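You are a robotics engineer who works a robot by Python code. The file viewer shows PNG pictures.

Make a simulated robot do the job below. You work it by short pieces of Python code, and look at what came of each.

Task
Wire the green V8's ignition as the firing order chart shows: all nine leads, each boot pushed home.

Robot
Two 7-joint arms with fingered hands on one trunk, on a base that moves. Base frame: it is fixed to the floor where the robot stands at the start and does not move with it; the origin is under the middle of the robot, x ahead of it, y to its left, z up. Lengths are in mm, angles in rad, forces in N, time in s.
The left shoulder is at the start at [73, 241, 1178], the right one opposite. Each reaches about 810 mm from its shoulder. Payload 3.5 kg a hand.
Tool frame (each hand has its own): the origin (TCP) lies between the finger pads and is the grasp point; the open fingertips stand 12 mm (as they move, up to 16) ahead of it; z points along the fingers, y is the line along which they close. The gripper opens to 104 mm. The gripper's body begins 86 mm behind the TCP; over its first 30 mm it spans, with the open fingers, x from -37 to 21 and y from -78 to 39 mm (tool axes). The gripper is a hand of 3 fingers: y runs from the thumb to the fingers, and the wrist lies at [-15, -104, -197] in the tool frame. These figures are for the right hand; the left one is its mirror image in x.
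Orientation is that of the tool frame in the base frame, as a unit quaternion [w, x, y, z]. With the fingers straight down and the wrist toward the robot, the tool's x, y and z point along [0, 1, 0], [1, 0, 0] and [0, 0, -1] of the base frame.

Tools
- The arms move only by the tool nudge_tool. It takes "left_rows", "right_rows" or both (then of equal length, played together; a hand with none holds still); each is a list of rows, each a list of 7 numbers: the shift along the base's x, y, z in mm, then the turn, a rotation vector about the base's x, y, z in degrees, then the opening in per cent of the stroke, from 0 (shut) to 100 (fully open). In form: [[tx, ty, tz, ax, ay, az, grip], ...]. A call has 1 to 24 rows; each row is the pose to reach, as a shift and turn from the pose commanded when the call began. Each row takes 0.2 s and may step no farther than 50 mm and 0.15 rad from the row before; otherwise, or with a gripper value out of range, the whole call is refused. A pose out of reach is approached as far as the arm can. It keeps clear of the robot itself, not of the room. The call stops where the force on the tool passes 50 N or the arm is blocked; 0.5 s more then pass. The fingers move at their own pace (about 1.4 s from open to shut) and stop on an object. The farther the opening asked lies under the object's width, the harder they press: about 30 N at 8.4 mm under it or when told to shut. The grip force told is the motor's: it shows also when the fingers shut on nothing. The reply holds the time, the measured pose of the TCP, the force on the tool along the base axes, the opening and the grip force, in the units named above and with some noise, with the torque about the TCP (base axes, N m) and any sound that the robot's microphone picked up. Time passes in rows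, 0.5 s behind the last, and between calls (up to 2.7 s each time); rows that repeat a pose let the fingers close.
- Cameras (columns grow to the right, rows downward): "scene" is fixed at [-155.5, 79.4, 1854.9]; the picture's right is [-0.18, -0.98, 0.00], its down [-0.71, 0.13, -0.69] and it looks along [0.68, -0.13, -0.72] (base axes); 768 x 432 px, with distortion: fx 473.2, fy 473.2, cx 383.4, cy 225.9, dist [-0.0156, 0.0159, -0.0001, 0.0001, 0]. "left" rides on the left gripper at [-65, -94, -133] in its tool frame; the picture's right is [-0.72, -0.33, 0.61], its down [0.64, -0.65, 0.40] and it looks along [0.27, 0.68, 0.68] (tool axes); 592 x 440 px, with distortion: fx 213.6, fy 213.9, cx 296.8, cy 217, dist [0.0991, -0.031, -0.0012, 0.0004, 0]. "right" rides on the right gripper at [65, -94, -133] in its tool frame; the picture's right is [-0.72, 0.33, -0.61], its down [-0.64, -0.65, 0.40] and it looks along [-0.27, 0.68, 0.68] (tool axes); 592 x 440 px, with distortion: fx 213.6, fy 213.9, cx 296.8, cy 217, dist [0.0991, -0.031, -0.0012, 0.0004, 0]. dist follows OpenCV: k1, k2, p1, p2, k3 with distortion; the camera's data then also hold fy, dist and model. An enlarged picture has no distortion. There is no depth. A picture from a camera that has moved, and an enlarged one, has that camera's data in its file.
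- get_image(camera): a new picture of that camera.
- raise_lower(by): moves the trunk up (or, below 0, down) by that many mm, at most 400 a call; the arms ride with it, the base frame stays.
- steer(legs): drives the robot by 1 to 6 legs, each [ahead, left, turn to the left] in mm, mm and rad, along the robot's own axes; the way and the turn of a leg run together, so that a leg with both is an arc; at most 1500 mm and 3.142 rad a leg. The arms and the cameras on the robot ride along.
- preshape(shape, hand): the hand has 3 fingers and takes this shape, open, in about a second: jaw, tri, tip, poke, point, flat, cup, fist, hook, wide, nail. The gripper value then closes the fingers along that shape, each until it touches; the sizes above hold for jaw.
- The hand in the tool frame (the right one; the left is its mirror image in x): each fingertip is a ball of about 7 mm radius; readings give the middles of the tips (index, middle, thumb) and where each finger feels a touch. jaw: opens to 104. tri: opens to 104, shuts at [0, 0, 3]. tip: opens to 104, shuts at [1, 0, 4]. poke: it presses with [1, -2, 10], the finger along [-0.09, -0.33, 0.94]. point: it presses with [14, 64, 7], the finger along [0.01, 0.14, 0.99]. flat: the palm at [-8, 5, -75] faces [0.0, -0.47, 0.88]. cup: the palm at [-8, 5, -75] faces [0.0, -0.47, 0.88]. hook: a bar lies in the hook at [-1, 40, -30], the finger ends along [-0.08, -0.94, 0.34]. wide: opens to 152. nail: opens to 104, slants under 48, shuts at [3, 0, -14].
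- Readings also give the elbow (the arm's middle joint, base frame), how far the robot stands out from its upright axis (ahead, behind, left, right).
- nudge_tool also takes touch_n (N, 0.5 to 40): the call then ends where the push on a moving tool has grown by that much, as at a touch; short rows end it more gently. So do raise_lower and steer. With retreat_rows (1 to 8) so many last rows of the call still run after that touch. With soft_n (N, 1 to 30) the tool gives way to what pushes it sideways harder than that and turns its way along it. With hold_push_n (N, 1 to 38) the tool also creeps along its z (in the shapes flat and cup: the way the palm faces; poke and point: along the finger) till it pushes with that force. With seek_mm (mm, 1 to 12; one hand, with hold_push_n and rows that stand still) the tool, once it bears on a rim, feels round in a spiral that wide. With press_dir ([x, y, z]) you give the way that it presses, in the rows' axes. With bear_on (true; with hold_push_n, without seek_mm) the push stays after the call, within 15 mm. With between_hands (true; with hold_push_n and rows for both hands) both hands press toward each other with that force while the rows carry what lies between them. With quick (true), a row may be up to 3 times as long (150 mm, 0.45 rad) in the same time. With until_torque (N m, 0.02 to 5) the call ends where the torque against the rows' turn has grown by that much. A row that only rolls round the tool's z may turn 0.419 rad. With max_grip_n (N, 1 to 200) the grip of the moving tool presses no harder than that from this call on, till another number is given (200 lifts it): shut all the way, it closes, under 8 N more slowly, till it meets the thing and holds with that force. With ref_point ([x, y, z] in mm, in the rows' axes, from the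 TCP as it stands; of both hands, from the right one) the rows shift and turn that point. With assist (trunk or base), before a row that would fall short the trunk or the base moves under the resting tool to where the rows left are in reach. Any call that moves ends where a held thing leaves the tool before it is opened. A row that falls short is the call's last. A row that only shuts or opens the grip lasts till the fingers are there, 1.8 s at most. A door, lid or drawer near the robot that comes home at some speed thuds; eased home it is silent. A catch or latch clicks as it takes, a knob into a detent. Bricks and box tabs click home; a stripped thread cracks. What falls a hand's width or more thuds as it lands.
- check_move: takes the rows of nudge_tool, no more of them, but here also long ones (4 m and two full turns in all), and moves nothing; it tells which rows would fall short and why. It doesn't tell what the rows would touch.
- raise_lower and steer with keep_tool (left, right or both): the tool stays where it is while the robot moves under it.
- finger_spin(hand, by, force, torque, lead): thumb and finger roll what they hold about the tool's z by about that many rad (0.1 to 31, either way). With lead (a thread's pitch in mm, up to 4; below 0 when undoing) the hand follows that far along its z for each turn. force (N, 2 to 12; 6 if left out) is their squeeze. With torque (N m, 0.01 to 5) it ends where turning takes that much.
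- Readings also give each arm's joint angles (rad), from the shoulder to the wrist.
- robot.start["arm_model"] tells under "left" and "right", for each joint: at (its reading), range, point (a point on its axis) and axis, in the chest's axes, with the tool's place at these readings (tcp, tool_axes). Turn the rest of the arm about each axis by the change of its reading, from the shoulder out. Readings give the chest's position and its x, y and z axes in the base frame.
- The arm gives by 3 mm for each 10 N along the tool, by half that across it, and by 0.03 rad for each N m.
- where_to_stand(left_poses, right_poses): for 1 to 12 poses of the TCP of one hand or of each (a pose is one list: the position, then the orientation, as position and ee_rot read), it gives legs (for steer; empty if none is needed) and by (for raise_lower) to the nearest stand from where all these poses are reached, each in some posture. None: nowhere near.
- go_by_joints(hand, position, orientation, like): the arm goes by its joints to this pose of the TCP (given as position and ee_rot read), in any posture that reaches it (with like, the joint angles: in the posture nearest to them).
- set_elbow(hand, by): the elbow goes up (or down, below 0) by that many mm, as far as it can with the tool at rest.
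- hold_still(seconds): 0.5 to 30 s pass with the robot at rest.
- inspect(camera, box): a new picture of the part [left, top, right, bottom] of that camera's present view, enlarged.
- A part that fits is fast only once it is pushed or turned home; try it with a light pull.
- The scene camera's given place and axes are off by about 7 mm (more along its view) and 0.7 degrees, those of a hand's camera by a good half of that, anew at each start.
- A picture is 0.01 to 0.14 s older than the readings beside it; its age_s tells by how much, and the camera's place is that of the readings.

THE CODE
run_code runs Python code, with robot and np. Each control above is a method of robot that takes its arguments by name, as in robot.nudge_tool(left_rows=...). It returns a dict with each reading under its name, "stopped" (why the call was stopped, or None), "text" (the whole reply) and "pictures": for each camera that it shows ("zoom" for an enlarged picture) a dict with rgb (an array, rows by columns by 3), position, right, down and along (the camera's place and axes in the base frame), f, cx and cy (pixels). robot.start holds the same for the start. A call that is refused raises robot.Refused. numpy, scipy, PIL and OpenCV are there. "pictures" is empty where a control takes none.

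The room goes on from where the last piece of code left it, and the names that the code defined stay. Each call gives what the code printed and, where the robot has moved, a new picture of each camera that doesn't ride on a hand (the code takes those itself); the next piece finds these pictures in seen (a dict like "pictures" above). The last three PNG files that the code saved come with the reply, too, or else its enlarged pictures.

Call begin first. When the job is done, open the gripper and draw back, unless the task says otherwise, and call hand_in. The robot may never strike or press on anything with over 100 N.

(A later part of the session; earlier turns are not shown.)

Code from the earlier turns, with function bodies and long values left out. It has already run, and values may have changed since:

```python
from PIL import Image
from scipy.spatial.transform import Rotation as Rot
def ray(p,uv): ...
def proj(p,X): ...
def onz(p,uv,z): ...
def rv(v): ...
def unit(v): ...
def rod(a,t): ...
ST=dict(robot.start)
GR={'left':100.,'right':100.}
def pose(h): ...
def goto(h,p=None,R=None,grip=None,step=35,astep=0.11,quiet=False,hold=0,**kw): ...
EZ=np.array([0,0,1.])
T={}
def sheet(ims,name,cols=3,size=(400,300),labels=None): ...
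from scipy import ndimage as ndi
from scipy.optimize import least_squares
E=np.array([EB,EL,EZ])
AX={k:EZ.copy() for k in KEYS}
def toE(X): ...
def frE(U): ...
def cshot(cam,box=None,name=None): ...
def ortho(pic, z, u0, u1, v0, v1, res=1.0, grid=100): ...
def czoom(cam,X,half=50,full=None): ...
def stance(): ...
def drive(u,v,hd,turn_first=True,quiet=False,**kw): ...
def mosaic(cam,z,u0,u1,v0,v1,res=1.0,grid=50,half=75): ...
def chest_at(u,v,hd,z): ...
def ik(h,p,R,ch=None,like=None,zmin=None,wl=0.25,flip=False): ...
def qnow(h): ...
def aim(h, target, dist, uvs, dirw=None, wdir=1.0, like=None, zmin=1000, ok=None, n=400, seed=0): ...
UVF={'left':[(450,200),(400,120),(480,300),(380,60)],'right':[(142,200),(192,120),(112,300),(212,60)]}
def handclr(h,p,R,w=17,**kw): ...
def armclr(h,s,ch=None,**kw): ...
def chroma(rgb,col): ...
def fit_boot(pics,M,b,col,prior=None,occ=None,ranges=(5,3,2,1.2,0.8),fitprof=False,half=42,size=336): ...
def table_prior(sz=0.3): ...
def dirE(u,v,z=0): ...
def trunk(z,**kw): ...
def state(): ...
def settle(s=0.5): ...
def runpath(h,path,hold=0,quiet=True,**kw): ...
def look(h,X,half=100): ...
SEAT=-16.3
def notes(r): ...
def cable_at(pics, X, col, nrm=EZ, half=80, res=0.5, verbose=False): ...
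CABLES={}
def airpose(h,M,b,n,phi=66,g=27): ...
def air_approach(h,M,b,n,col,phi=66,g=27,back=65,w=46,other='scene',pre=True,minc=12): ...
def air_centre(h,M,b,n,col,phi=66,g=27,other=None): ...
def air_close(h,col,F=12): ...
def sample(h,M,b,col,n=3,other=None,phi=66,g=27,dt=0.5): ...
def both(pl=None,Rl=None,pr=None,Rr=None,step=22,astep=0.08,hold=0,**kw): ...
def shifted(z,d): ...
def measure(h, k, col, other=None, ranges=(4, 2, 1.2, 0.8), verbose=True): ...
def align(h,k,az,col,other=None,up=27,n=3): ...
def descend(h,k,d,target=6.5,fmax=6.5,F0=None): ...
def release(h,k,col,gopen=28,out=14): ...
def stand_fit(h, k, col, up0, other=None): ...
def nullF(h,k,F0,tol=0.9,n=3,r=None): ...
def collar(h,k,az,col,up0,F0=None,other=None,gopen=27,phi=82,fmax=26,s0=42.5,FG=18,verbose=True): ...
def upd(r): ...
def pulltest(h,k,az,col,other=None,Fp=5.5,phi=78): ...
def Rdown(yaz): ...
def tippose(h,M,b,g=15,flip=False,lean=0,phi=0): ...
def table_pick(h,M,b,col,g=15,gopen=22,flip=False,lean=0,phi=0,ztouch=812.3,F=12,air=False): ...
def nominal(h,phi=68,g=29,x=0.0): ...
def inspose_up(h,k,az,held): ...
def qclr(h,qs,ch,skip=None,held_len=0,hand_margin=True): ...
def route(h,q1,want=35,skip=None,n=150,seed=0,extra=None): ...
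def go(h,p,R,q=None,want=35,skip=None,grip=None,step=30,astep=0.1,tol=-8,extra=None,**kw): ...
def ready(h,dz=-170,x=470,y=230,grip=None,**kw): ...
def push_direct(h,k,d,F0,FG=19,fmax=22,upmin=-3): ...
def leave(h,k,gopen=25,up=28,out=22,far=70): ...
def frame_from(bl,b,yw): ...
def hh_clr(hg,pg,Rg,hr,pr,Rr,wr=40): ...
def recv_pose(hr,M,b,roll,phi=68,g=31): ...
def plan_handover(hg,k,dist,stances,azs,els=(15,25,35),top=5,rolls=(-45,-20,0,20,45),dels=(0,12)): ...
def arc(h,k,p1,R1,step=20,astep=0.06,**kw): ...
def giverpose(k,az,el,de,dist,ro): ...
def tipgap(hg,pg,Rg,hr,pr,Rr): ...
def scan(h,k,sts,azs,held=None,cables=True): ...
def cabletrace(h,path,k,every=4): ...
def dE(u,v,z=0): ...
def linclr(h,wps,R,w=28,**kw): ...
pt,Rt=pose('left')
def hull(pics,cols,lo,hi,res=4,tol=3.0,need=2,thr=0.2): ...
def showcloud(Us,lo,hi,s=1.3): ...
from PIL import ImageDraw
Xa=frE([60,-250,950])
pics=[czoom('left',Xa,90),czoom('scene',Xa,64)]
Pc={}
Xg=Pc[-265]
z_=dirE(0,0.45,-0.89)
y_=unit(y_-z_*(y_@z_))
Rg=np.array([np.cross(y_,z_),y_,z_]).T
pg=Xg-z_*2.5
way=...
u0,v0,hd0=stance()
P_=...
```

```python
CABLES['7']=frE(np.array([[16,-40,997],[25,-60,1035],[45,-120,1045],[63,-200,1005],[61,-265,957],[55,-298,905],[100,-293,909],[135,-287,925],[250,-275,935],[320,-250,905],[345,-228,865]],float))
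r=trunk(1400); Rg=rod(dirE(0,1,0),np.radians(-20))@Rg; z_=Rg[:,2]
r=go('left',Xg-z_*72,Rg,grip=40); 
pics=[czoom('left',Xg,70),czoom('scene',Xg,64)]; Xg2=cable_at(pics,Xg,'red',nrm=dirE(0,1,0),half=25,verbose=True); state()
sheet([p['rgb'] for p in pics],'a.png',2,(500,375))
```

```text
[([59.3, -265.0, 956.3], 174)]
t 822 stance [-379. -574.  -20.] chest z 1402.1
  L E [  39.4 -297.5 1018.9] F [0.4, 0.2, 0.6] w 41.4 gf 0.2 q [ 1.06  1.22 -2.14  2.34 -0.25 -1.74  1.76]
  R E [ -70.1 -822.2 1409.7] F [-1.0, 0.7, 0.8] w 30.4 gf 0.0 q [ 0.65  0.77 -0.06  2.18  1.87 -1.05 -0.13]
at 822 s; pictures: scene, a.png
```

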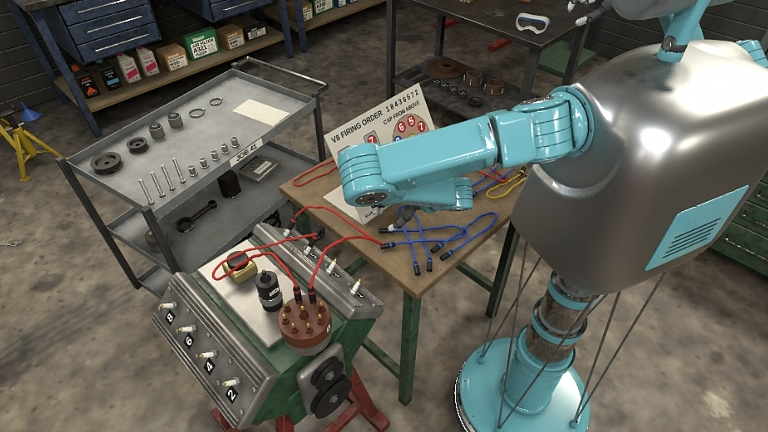

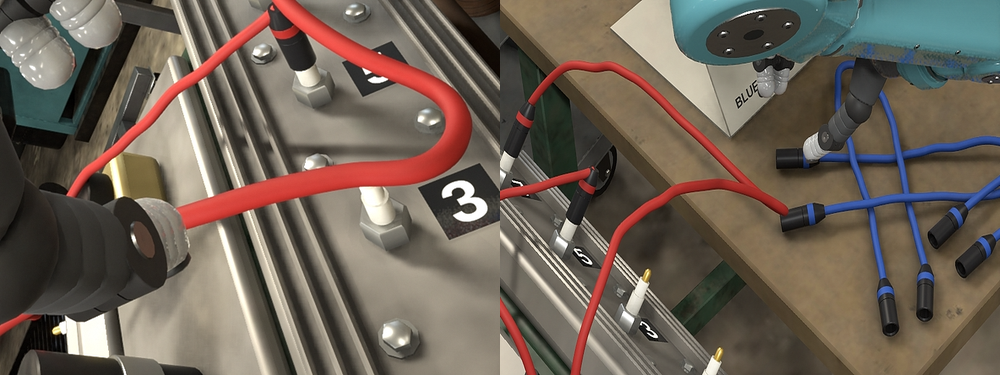

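```python
Xg=(Xg+Xg2)/2; CABLES.pop('7')
r=goto('left',Xg-z_*2.5,Rg,step=15,quiet=True,hold=1); print(notes(r))
r=goto('left',grip=0,max_grip_n=5,quiet=True,hold=3); print(r['left_grip_width'],r['left_grip_force'],ST['left_touch']); state()
def polypath(h,poses,step=15,astep=0.06):
    p0,R0=pose(h); out=[]
    for p1,R1 in poses:
        w=Rot.from_matrix(R1@R0.T).as_rotvec(); n=int(max(np.linalg.norm(p1-p0)/step,np.linalg.norm(w)/astep))+1
        out+=[(p0+(p1-p0)*t,rv(w*t)@R0) for t in np.linspace(0,1,n+1)[1:]]; p0,R0=p1,R1
    return out
def chk(h,path):
    p0,R0=pose(h); n=len(path); idx=np.linspace(0,n-1,min(n,20)).round().astype(int)
    return robot.check_move(**{h+'_rows':[list(map(float,np.r_[path[i][0]-p0,np.degrees(Rot.from_matrix(path[i][1]@R0.T).as_rotvec()),GR[h]])) for i in idx]})['text'][:300]
path=polypath('left',[(P_,Q_@Rg) for P_,Q_ in way]); print(len(path),chk('left',path))
sheet([look('left',Xg,50),look('scene',Xg,64)],'a.png',2,(500,375))
```

```text
[]
0.0 5.9 None
t 826 stance [-379. -574.  -20.] chest z 1402.1
  L E [  59.3 -264.1  958.1] F [-0.8, 0.1, 0.9] w 0.0 gf 5.9 q [ 0.96  1.18 -2.14  2.08 -0.3  -1.56  1.88]
  R E [ -70.1 -822.1 1409.8] F [-0.5, -0.1, 0.2] w 30.4 gf 0.1 q [ 0.65  0.77 -0.06  2.18  1.87 -1.05 -0.13]
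24 every row is in reach
left fingertips at the last pose, as now bent (base frame): [[739.0, 210.0, 1048.0], [723.0, 211.0, 1055.0], [731.0, 193.0, 1047.0]]
at 826 s; pictures: scene, a.png
```

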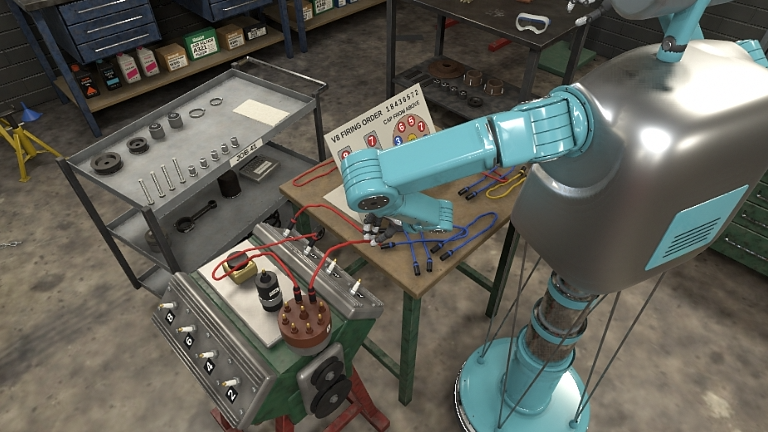

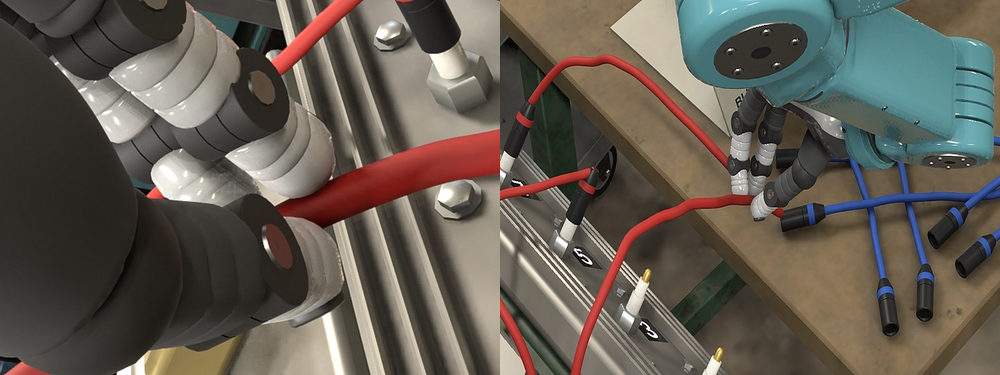

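```python
r=runpath('left',path[:4],hold=1); print(notes(r),ST['left_touch'],ST['left_contact_force']); Xn=pose('left')[0]
sheet([look('left',Xn,50),look('scene',Xn,64)],'a.png',2,(500,375))
```

```text
[] None [-0.7, -0.4, 0.4]
at 827 s; pictures: scene, a.png
```

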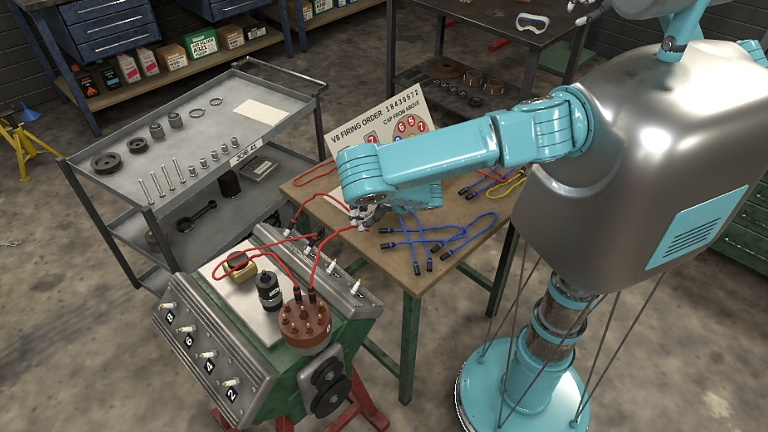

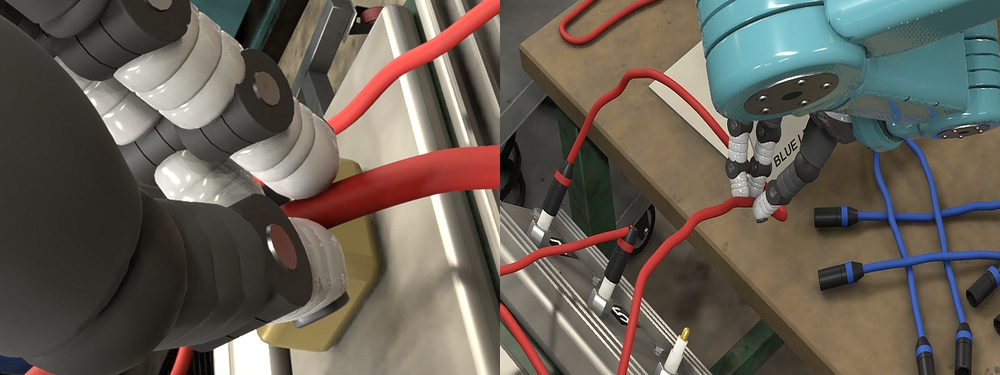

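```python
r=runpath('left',path[4:14],hold=0,touch_n=3); print(notes(r),r['stopped'],ST['left_contact_force']); ims=[look('scene',frE([200,-120,1000]),130)]
if not r['stopped']:
    r=runpath('left',path[14:],hold=1,touch_n=3); print(notes(r),r['stopped'],ST['left_contact_force'])
ims+=[look('scene',frE([200,-120,1000]),130),cshot('left')['rgb']]; state()
sheet(ims,'a.png',3,(520,390))
```

```text
[] None [-0.7, -0.9, 0.1]
[] None [0.1, -0.3, 0.2]
t 839 stance [-379. -574.  -20.] chest z 1400.4
  L E [ 244.6  -73.8 1056.9] F [0.1, -0.3, 0.2] w 0.0 gf 4.9 q [ 1.25  0.97 -1.78  0.95  0.66 -1.45  1.52]
  R E [ -70.2 -822.1 1409.8] F [-1.0, -0.2, -0.2] w 30.4 gf 0.0 q [ 0.65  0.77 -0.06  2.18  1.87 -1.05 -0.13]
at 839 s; pictures: scene, a.png
```

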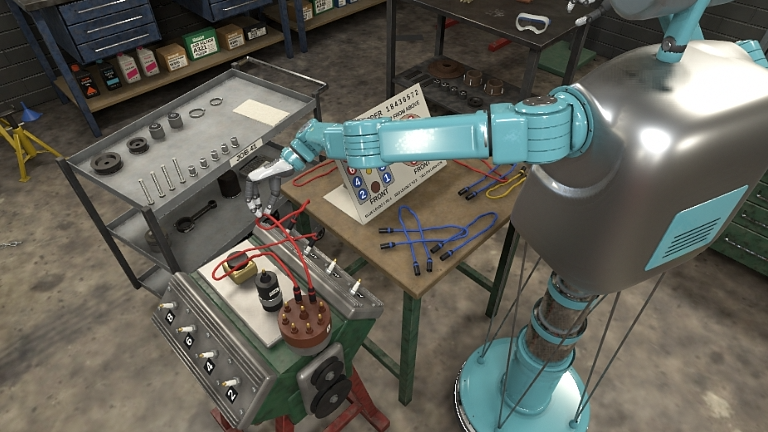

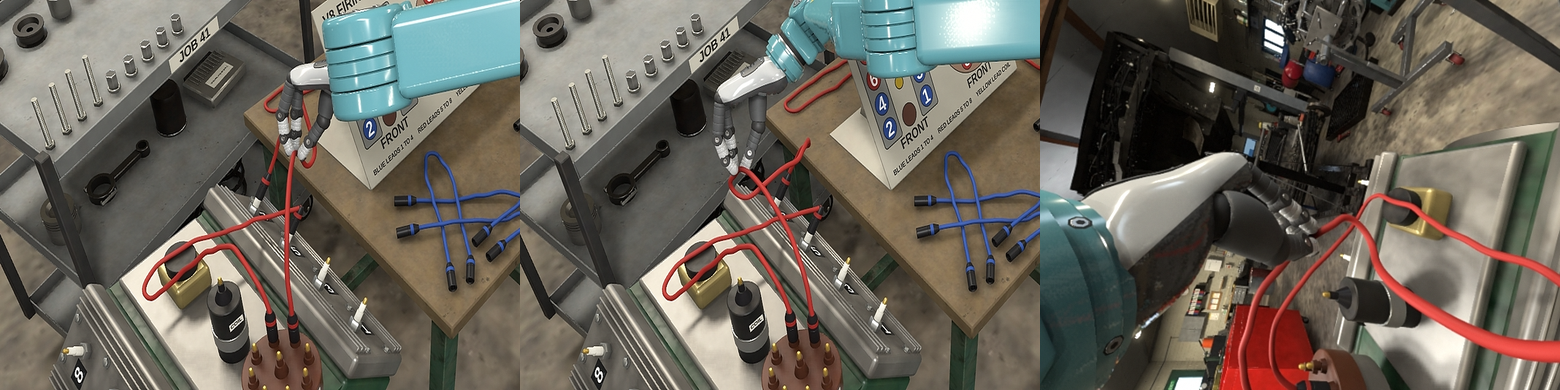

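```python
pt,Rt=pose('left'); P_=frE([262,-72,990]); print(handclr('left',P_,Rt,30),ik('left',P_,Rt)['score'])
r=goto('left',P_,Rt,step=12,quiet=True,touch_n=3); print(r['stopped']); r=goto('left',grip=35,quiet=True)
r=goto('left',P_-Rt[:,2]*60+[0,0,40],Rt,step=15,quiet=True); settle(3)
state(); sheet([look('scene',frE([200,-120,1000]),130),cshot('left')['rgb']],'a.png',2,(700,525))
```

```text
Traceback (most recent call last):
  File "code166", line 1, in <module>
    pt,Rt=pose('left'); P_=frE([262,-72,990]); print(handclr('left',P_,Rt,30),ik('left',P_,Rt)['score'])
                                                                              ~~~~~~~~~~~~~~~~^^^^^^^^^
TypeError: 'NoneType' object is not subscriptable
at 839 s; pictures: none, as the robot has not moved
```

```python
r=trunk(1335); pt,Rt=pose('left'); print(toE(pt)); P_=frE([258,-72,992]); print(handclr('left',P_,Rt,30),ik('left',P_,Rt)['score'])
r=goto('left',P_,Rt,step=12,quiet=True,touch_n=3); print(r['stopped']); r=goto('left',grip=35,quiet=True)
r=goto('left',P_-Rt[:,2]*60+[0,0,40],Rt,step=15,quiet=True); settle(3)
state(); sheet([look('scene',frE([200,-120,1000]),130),cshot('left')['rgb']],'a.png',2,(700,525))
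```

```text
[242.942 -74.114 993.   ]
(np.float64(70.87506582007688), np.float64(130.37342210183522)) 0.44950502759660865
None
t 848 stance [-379. -574.  -20.] chest z 1336.8
  L E [ 273.9 -102.1 1081.2] F [-1.1, 0.1, -0.4] w 35.6 gf 0.0 q [ 1.02  0.92 -0.87  1.04  0.13 -1.73  1.11]
  R E [ -71.7 -821.9 1344.3] F [-0.4, -0.6, 0.5] w 30.4 gf 0.0 q [ 0.65  0.78 -0.04  2.22  1.87 -1.05 -0.12]
at 848 s; pictures: scene, a.png
```

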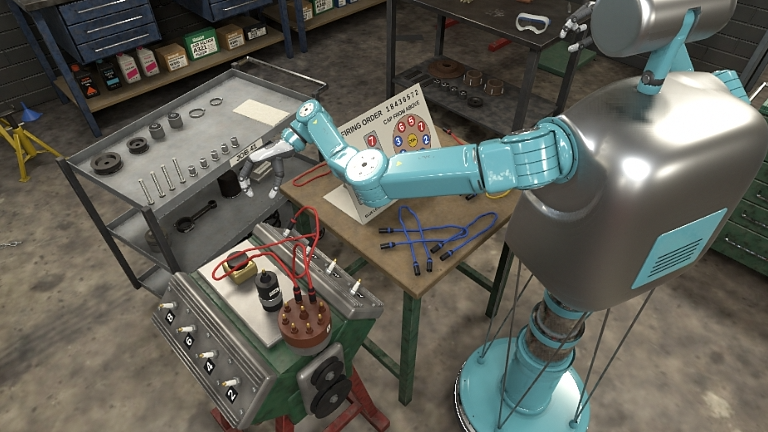

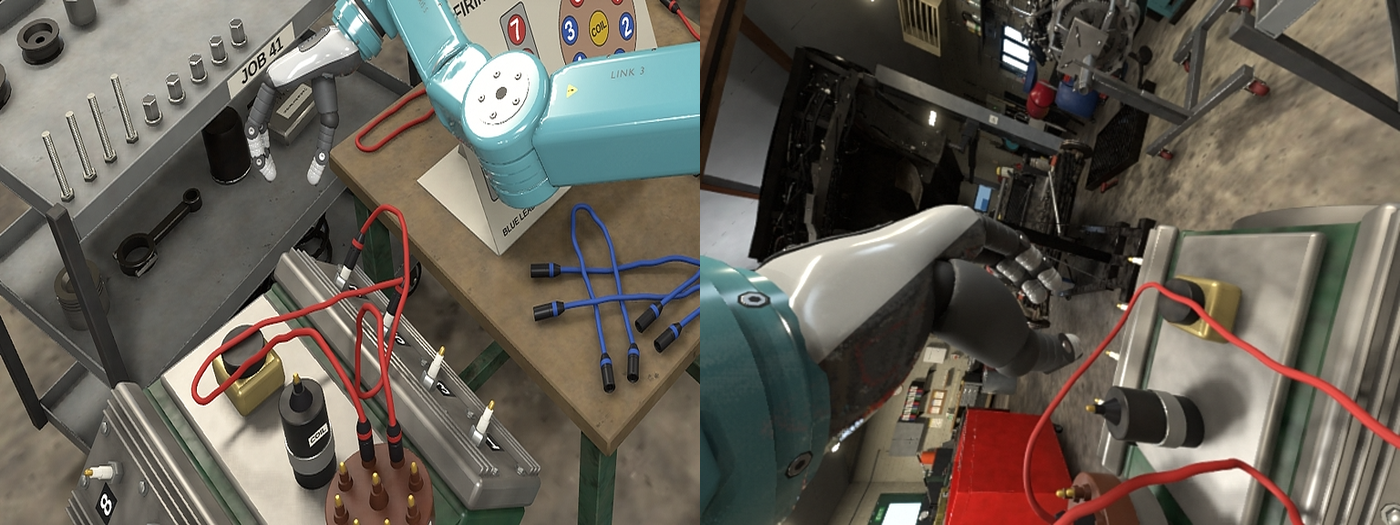

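```python
zs=czoom('scene',frE([200,-120,1000]),130); zl=cshot('left')
pt,Rt=pose('left'); r=goto('left',pt+dE(-120,-120,110),Rt,step=25,quiet=True)
zl2=czoom('left',frE([150,-130,930]),200); zs2=czoom('scene',frE([200,-120,1000]),130)
print(UVF)
s=aim('right',frE([300,-1300,300]),1050,UVF['right'],dirw=dirE(0.3,-0.35,-0.9),like=qnow('right')); print(type(s), s if not isinstance(s,dict) else s.keys())
sheet([zl2['rgb'],zs2['rgb']],'a.png',2,(700,525))
```

```text
{'left': [(450, 200), (400, 120), (480, 300), (380, 60)], 'right': [(142, 200), (192, 120), (112, 300), (212, 60)]}
<class 'tuple'> (np.float64(0.18862712927529438), array([1129.435, -554.337, 1129.053]), array([[-0.865, -0.033,  0.5  ],
       [-0.179,  0.952, -0.247],
       [-0.468, -0.303, -0.83 ]]), {'q': array([ 1.239,  0.408, -0.917,  1.339,  0.987, -1.382, -0.892]), 'score': np.float64(0.21536293721396194), 'marg': np.float64(0.624968046185546), 'clr': np.float64(177.15310110226048), 'elbow': array([ 875.73 , -805.793, 1244.342]), 'wrist': array([1047.17 , -602.419, 1331.552])})
at 850 s; pictures: scene, a.png
```

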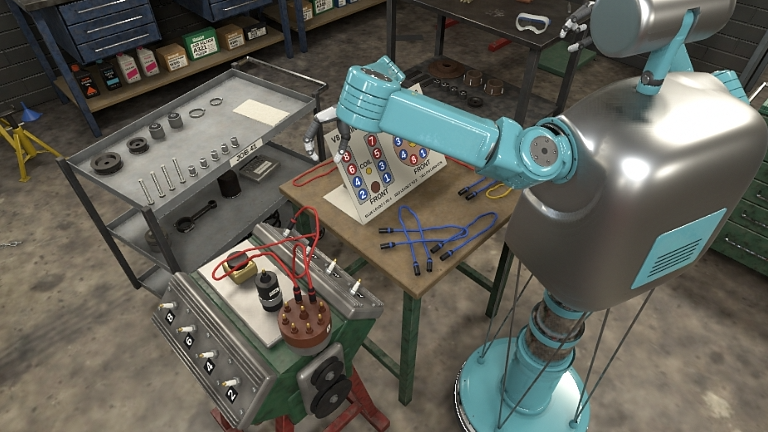

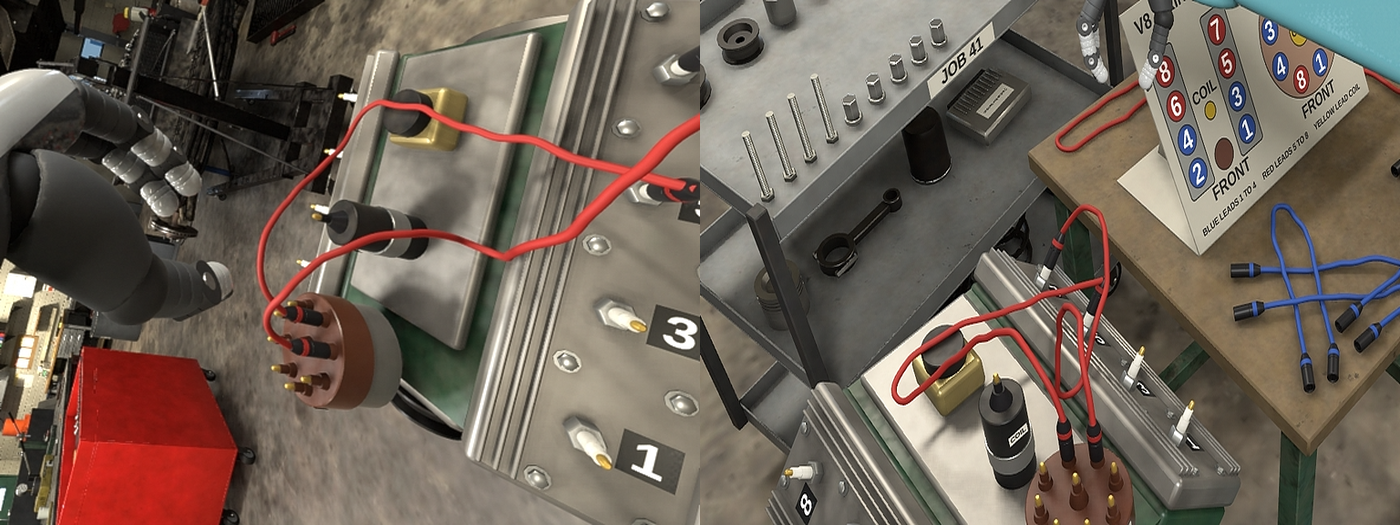

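```python
src='''
def resample(P,n):
    s=np.r_[0,np.cumsum(np.linalg.norm(np.diff(P,axis=0),axis=1))]; t=np.linspace(0,s[-1],n); return np.stack([np.interp(t,s,P[:,i]) for i in range(3)],1)
def snake(pics,col,initE,n=26,thr=0.3,wb=0.25):
    Ds=[]
    for pic in pics:
        m=chroma(pic['rgb'],col)>thr; Ds.append(ndi.gaussian_filter(ndi.distance_transform_edt(~m),1.0))
    P0=resample(frE(np.array(initE,float)),n)
    def res(x):
        P=np.r_[P0[:1],x.reshape(-1,3),P0[-1:]]; Q=np.r_[P,(P[1:]+P[:-1])/2]; r=[]
        for pic,D in zip(pics,Ds):
            uv=proj(pic,Q); dz=(Q-pic['position'])@pic['along']; H,W=D.shape; ins=(uv[:,0]>0)&(uv[:,0]<W-1)&(uv[:,1]>0)&(uv[:,1]<H-1)&(dz>30)
            d=ndi.map_coordinates(D,[uv[:,1],uv[:,0]],order=1,mode='nearest')*dz/pic['f']; r.append(np.where(ins,d/np.sqrt(1+d/12),0))
        L=np.linalg.norm(np.diff(P,axis=0),axis=1)
        return np.concatenate(r+[wb*(P[2:]-2*P[1:-1]+P[:-2]).ravel(),0.3*np.diff(L),0.02*(P-P0).ravel()])
    x=least_squares(res,P0[1:-1].ravel(),diff_step=None,x_scale=5.0,max_nfev=40).x; P=np.r_[P0[:1],x.reshape(-1,3),P0[-1:]]
    print('  cable length %.0f'%np.linalg.norm(np.diff(P,axis=0),axis=1).sum(),toE(P[::3]).round().astype(int).tolist()); return P
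def drawcab(pic,Ps,col=(0,255,0)):
    im=Image.fromarray(pic['rgb']); d=ImageDraw.Draw(im)
    for P in Ps:
        ok=(P-pic['position'])@pic['along']>20
        for x,y in proj(pic,P[ok]): d.ellipse([x-2,y-2,x+2,y+2],fill=col)
    return im
def btop(k): return toE(T[k]+AX[k]*(SEAT+45))
def tripx(a,pa,b,pb,size):
    o=[]
    for pic,p in ((a,pa),(b,pb)):
        H,W=pic['rgb'].shape[:2]; o.append(ray(pic,(p[0]*W/size[0],p[1]*H/size[1])))
    A=sum(np.eye(3)-np.outer(v,v) for _,v in o); B=sum((np.eye(3)-np.outer(v,v))@c for c,v in o); return toE(np.linalg.solve(A,B))
'''
open('lib_snake.py','w').write(src); exec(src)
k1=tripx(zl2,(505,258),zs2,(368,397),(700,525)); k2=tripx(zl2,(385,235),zs2,(368,305),(700,525)); k3=tripx(zl2,(680,140),zs2,(408,260),(700,525)); print(k1,k2,k3)
CABLES['7']=snake([zl2,zs2],'red',[btop('c7'),btop('c7')+[5,-5,25],k2,k1,k3,btop('p7')+[-20,-30,50],btop('p7')])
CABLES['5']=snake([zl2,zs2],'red',toE(CABLES['5']))
ims=[drawcab(p_,[CABLES['7'],CABLES['5']]) for p_ in (zl2,zs2)]
r=go('right',s[1],s[2],q=s[3]['q']); zr=cshot('right'); 
sheet(ims+[zr['rgb'],ortho(zr,0,-800,1200,-2200,-700,res=3,grid=200)],'a.png',2,(700,525))
```

```text
[ 165.972 -103.519  840.2  ] [ 156.929 -110.84   982.317] [ 260.323 -232.993  887.261]
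  cable length 544 [[16, -40, 997], [59, -67, 1019], [121, -90, 1027], [164, -115, 972], [166, -140, 910], [185, -167, 889], [215, -207, 911], [270, -245, 927], [331, -238, 888]]
  cable length 677 [[40, -16, 997], [93, -18, 1042], [167, -21, 1031], [209, 23, 967], [256, 72, 916], [304, 50, 904], [296, -30, 905], [270, -117, 894], [251, -201, 875]]
at 854 s; pictures: scene, a.png
```

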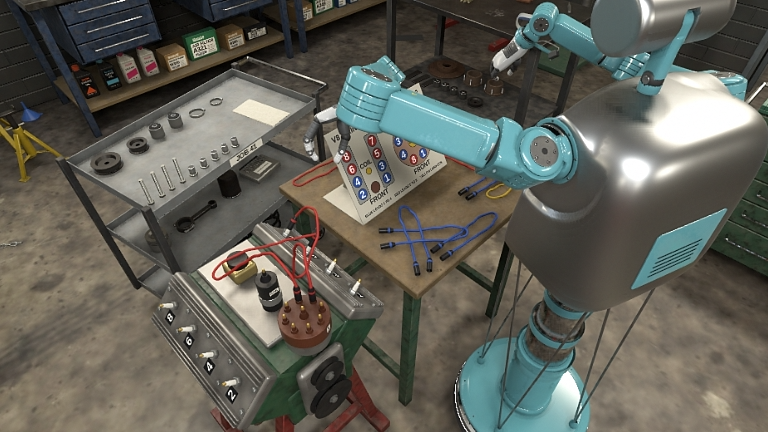

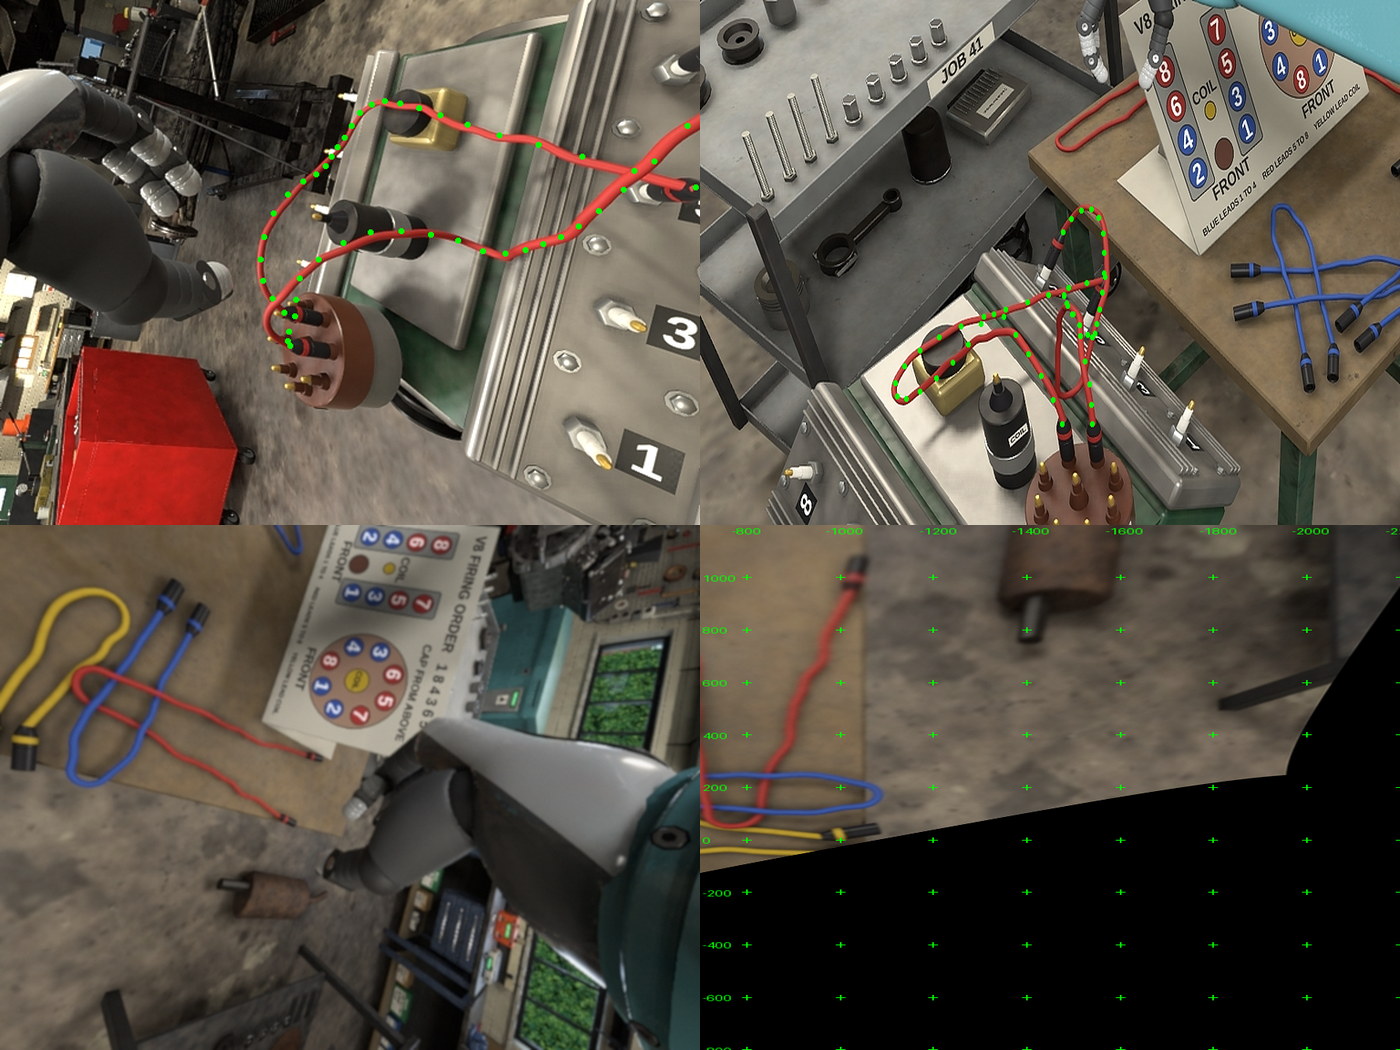

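```python
CABLES['7']=frE(np.array([[16,-40,997],[30,-52,1025],[59,-67,1030],[121,-90,1020],[157,-110,982],[166,-104,850],[185,-167,889],[215,-207,911],[270,-245,927],[331,-245,895],[345,-228,865]],float))
s=aim('right',frE([-150,-1500,0]),1500,[(142,200),(192,120),(192,200)],dirw=dirE(0.0,-0.45,-0.9),like=qnow('right')); print(toE(s[1]),s[3]['q'])
r=go('right',s[1],s[2],q=s[3]['q']); zr=cshot('right'); 
sheet([zr['rgb'],ortho(zr,0,-1200,1000,-2600,-700,res=3,grid=200)],'a.png',2,(760,640))
```

```text
[ -56.647 -878.601 1211.663] [ 2.067  0.625 -1.77   2.047  1.779 -1.524 -1.08 ]
at 857 s; pictures: scene, a.png
```

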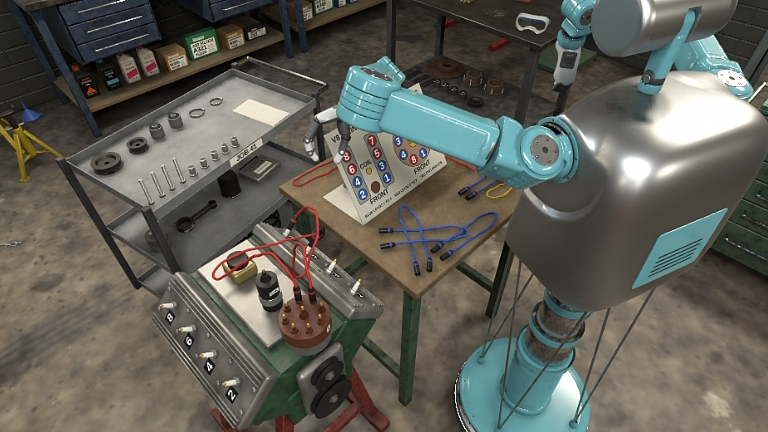

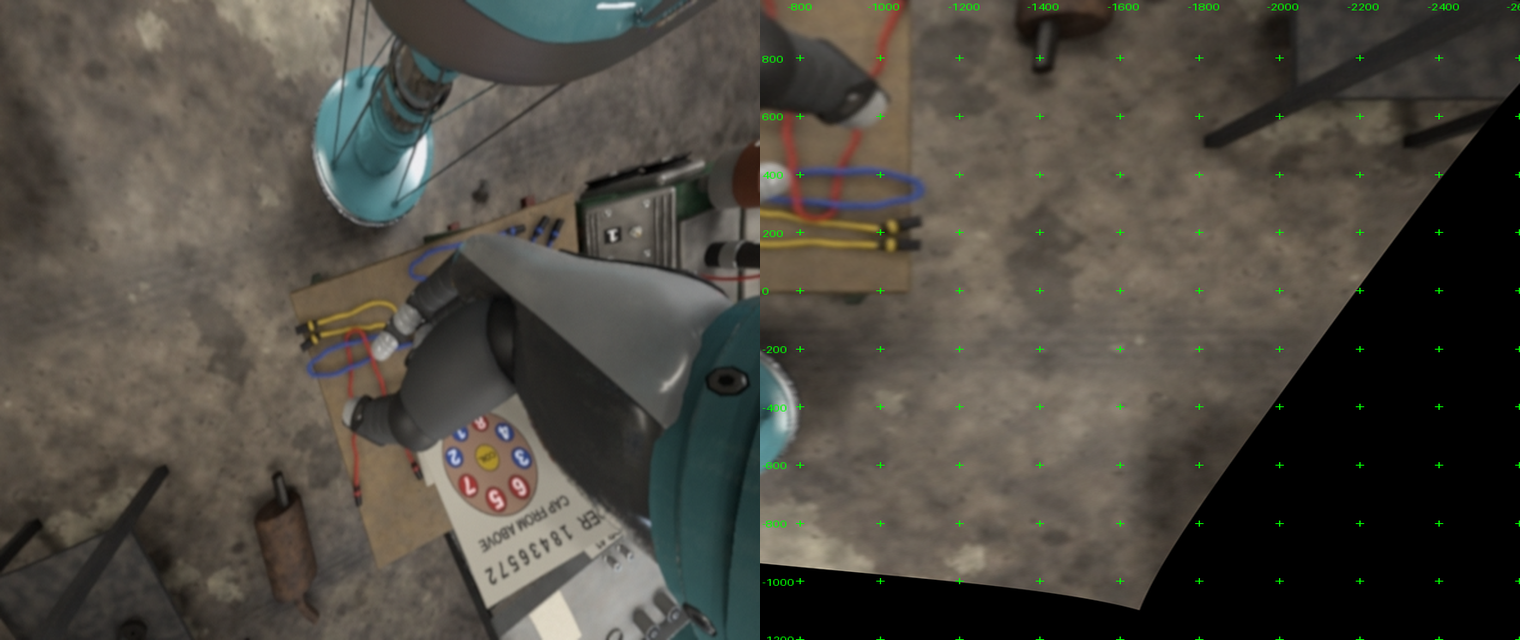

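```python
print(toE(onz(seen['scene'],(735,250),0)).round(),toE(onz(seen['scene'],(767,275),0)).round())
r=trunk(1400)
r=ready('left',dz=-130,x=430,y=220,grip=40); r=ready('right',dz=-130,x=430,y=220,grip=40); state()
print([l for l in ST['text'].split('\n') if 'stands out' in l or 'ahead' in l] if 'text' in ST else ST.keys())
```

```text
[ -690. -2123.     0.] [ -859. -2061.    -0.]
t 867 stance [-379. -574.  -20.] chest z 1398.0
  L E [  98.7 -514.4 1268.1] F [0.2, 0.3, -0.1] w 40.7 gf 0.2 q [ 2.1   1.28 -1.99  2.36  1.06 -0.83  0.89]
  R E [ -50.1 -927.  1271.8] F [-0.3, 0.4, -0.2] w 41.0 gf 0.1 q [ 1.12  1.25 -0.88  2.36  1.09 -1.1   0.69]
['stands out: [483.0, 240.0, 589.0, 590.0]']
at 867 s; pictures: scene
```

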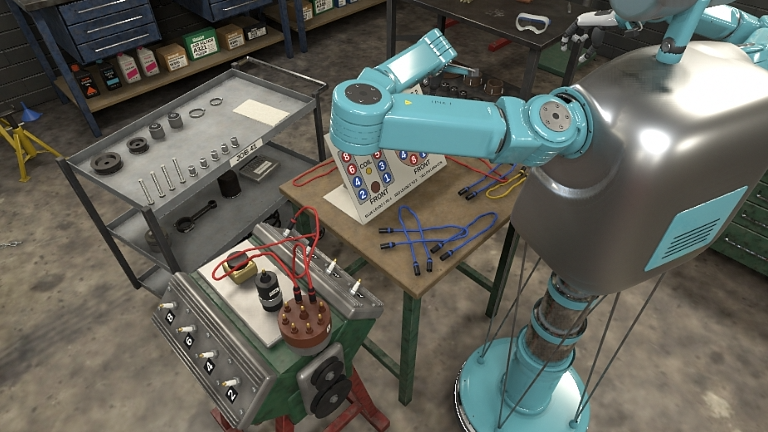

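```python
r=drive(-390,-1280,30); r=drive(380,-1275,90); state()
s=aim('right',frE([500,-720,807]),420,UVF['right'],dirw=dirE(-0.15,0.3,-0.9),like=qnow('right'),ok=lambda p,R:min(handclr('right',p,R,40))>60); print(toE(s[1]),s[3]['q'])
```

```text
stance [ -376.672 -1267.594    31.115] stop None t 873.9 []
stance [  372.929 -1266.191    90.703] stop None t 881.2 []
t 881 stance [  373. -1266.    91.] chest z 1399.1
  L E [ 152.  -841.3 1268.2] F [0.2, 0.5, -0.3] w 40.7 gf 0.1 q [ 2.1   1.28 -1.99  2.36  1.06 -0.83  0.89]
  R E [ 591.4 -834.9 1272. ] F [-0.2, 0.0, -0.2] w 41.0 gf 0.0 q [ 1.12  1.25 -0.88  2.36  1.08 -1.1   0.69]
[ 606.963 -719.386 1091.461] [ 0.809  0.882 -0.988  1.828  0.522 -0.953  0.857]
at 881 s; pictures: scene
```

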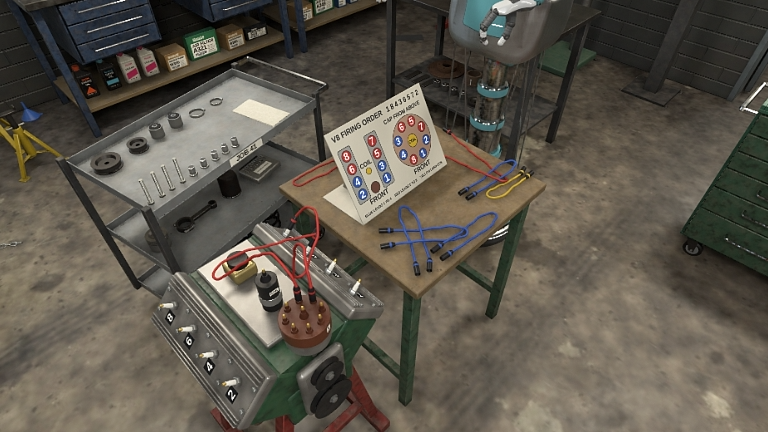

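```python
for px in [(326,83),(250,58),(318,100)]:
    print(px,[toE(onz(seen['scene'],px,z)).round().tolist() for z in (850,950)])
sheet([cshot('left')['rgb'],cshot('right')['rgb']],'a.png',2,(760,565))
```

```text
(326, 83) [[886.0, -771.0, 850.0], [742.0, -663.0, 950.0]]
(250, 58) [[1297.0, -668.0, 850.0], [1112.0, -570.0, 950.0]]
(318, 100) [[806.0, -664.0, 850.0], [670.0, -567.0, 950.0]]
at 881 s; pictures: a.png
```

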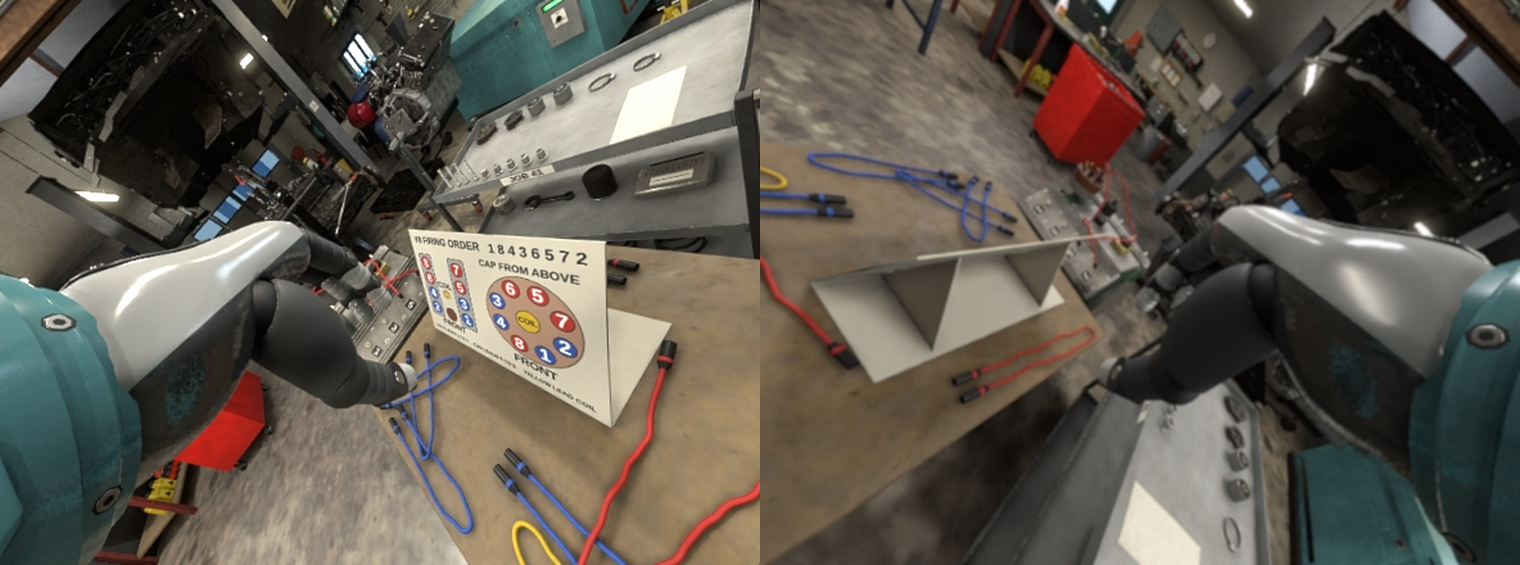

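```python
r=go('right',s[1]+dE(-20,0,30),s[2]); im=mosaic('right',807,330,620,-1000,-320,res=0.8); 
print(type(im)); (im if isinstance(im,Image.Image) else Image.fromarray(im)).save('a.png')
```

```text
<class 'PIL.Image.Image'>
at 883 s; pictures: scene, a.png
```

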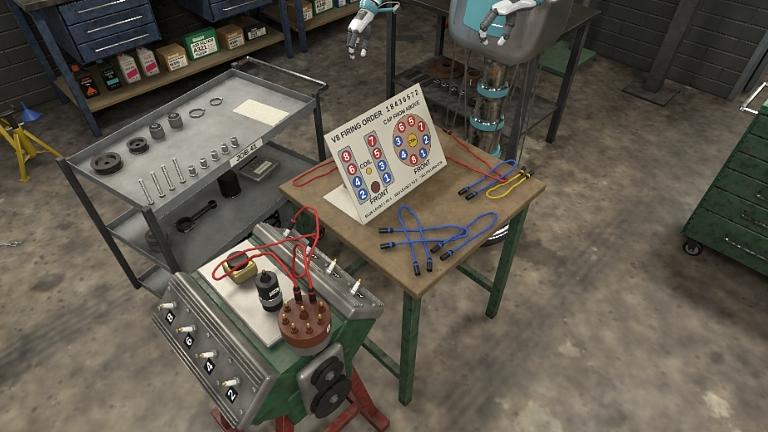

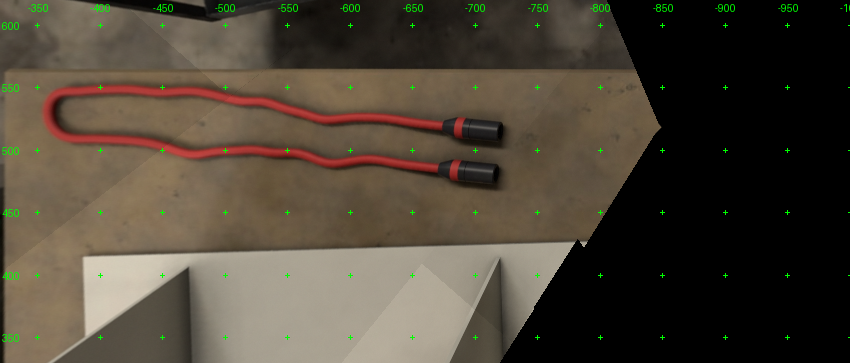

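```python
def tfit(cam,ME,bE,col,half=45):
    M=frE([ME[0],ME[1],808.7]); b=dirE(bE[0],bE[1],0); z=czoom(cam,M-b*22,half)
    f=fit_boot([z],M,b,col,prior=table_prior(),ranges=(6,4,2,1.2,0.8)); print('boot E',toE(f['M']).round(1),(E@f['b']).round(3),'edges',f['n'],f['N']); return f
try: fa=tfit('right',(516,-720),(-0.08,-1),'red')
except Exception as e:
    print(e); 
    def tfit(cam,ME,bE,col,half=45):
        M=frE([ME[0],ME[1],808.7]); b=dirE(bE[0],bE[1],0); z=czoom(cam,M-b*22,half)
        f=fit_boot([z],M,b,col,prior=table_prior,ranges=(6,4,2,1.2,0.8)); print('boot E',toE(f['M']).round(1),(E@f['b']).round(3),'edges',f['n'],f['N']); return f
    fa=tfit('right',(516,-720),(-0.08,-1),'red')
fb=tfit('right',(481,-717),(-0.08,-1),'red')
def pickscan(h,M,b,sts,leans=(0,),phis=(0,),top=3):
    out=[]
    for flip in (False,True):
      for lean in leans:
        for phi in phis:
            p,R=tippose(h,M,b,15,flip,lean,phi); c=min(handclr(h,p+[0,0,25],R,24,table=False))
            for st in sts:
                ch=chest_at(*st); s0=ik(h,p,R,ch,zmin=950); s1=ik(h,p+[0,0,120],R,ch,zmin=950)
                if s0 and s1: a=armclr(h,s0,ch); out.append((round(float(min(s0['score'],s1['score'])+min(0,c-25)/50+min(0,a-25)/50-abs(lean)/400-abs(phi)/400),2),flip,lean,phi,st,round(c),round(a),s0['q'].round(1).tolist(),(E@R[:,1]).round(1).tolist()))
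    out.sort(key=lambda t:-t[0])
    for o in out[:top]: print(h,o)
    return out
sts=[(u,-1270,hd,z) for u in (380,470) for hd in (60,90,120) for z in (1200,1300,1400)]
for h in ('left','right'): pickscan(h,fa['M'],fa['b'],sts,leans=(-15,0,15),top=4)
sheet(fa['ims']+fb['ims'],'a.png',2,(400,400))
```

```text
boot E [ 515.  -720.1  807.9] [-0.108 -0.994 -0.004] edges 61 62
boot E [ 481.4 -716.7  807.8] [-0.101 -0.995 -0.007] edges 61 62
left (-0.02, True, -15, 0, (470, -1270, 60, 1200), 45, 41, [1.5, 0.0, -2.3, 0.8, 1.6, -1.8, 2.8], [-1.0, 0.1, 0.3])
left (-0.08, True, 0, 0, (470, -1270, 60, 1300), 35, 65, [1.1, -0.0, -1.2, 0.3, 0.6, -1.6, 2.4], [-1.0, 0.1, 0.0])
left (-0.24, True, 0, 0, (380, -1270, 60, 1200), 35, 9, [1.3, -0.1, -1.2, 0.5, 0.6, -1.9, 2.5], [-1.0, 0.1, 0.0])
left (-0.56, True, 15, 0, (470, -1270, 60, 1300), 23, -9, [1.0, 0.3, -1.2, 0.9, 0.8, -1.6, 2.6], [-1.0, 0.1, -0.3])
right (0.45, False, 0, 0, (380, -1270, 120, 1300), 39, 158, [0.2, 0.7, -0.1, 1.3, 1.4, -1.1, -1.3], [-1.0, 0.1, 0.0])
right (0.45, False, 0, 0, (470, -1270, 120, 1200), 39, 158, [0.3, 0.7, -0.1, 1.7, 1.2, -1.3, -0.8], [-1.0, 0.1, 0.0])
right (0.45, False, 0, 0, (470, -1270, 120, 1300), 39, 158, [0.4, 0.7, -0.4, 1.3, 1.3, -1.0, -1.0], [-1.0, 0.1, 0.0])
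right (0.44, False, 0, 0, (380, -1270, 90, 1200), 39, 158, [1.2, 0.5, -1.2, 1.0, 1.7, -1.1, -1.1], [-1.0, 0.1, 0.0])
at 883 s; pictures: a.png
```

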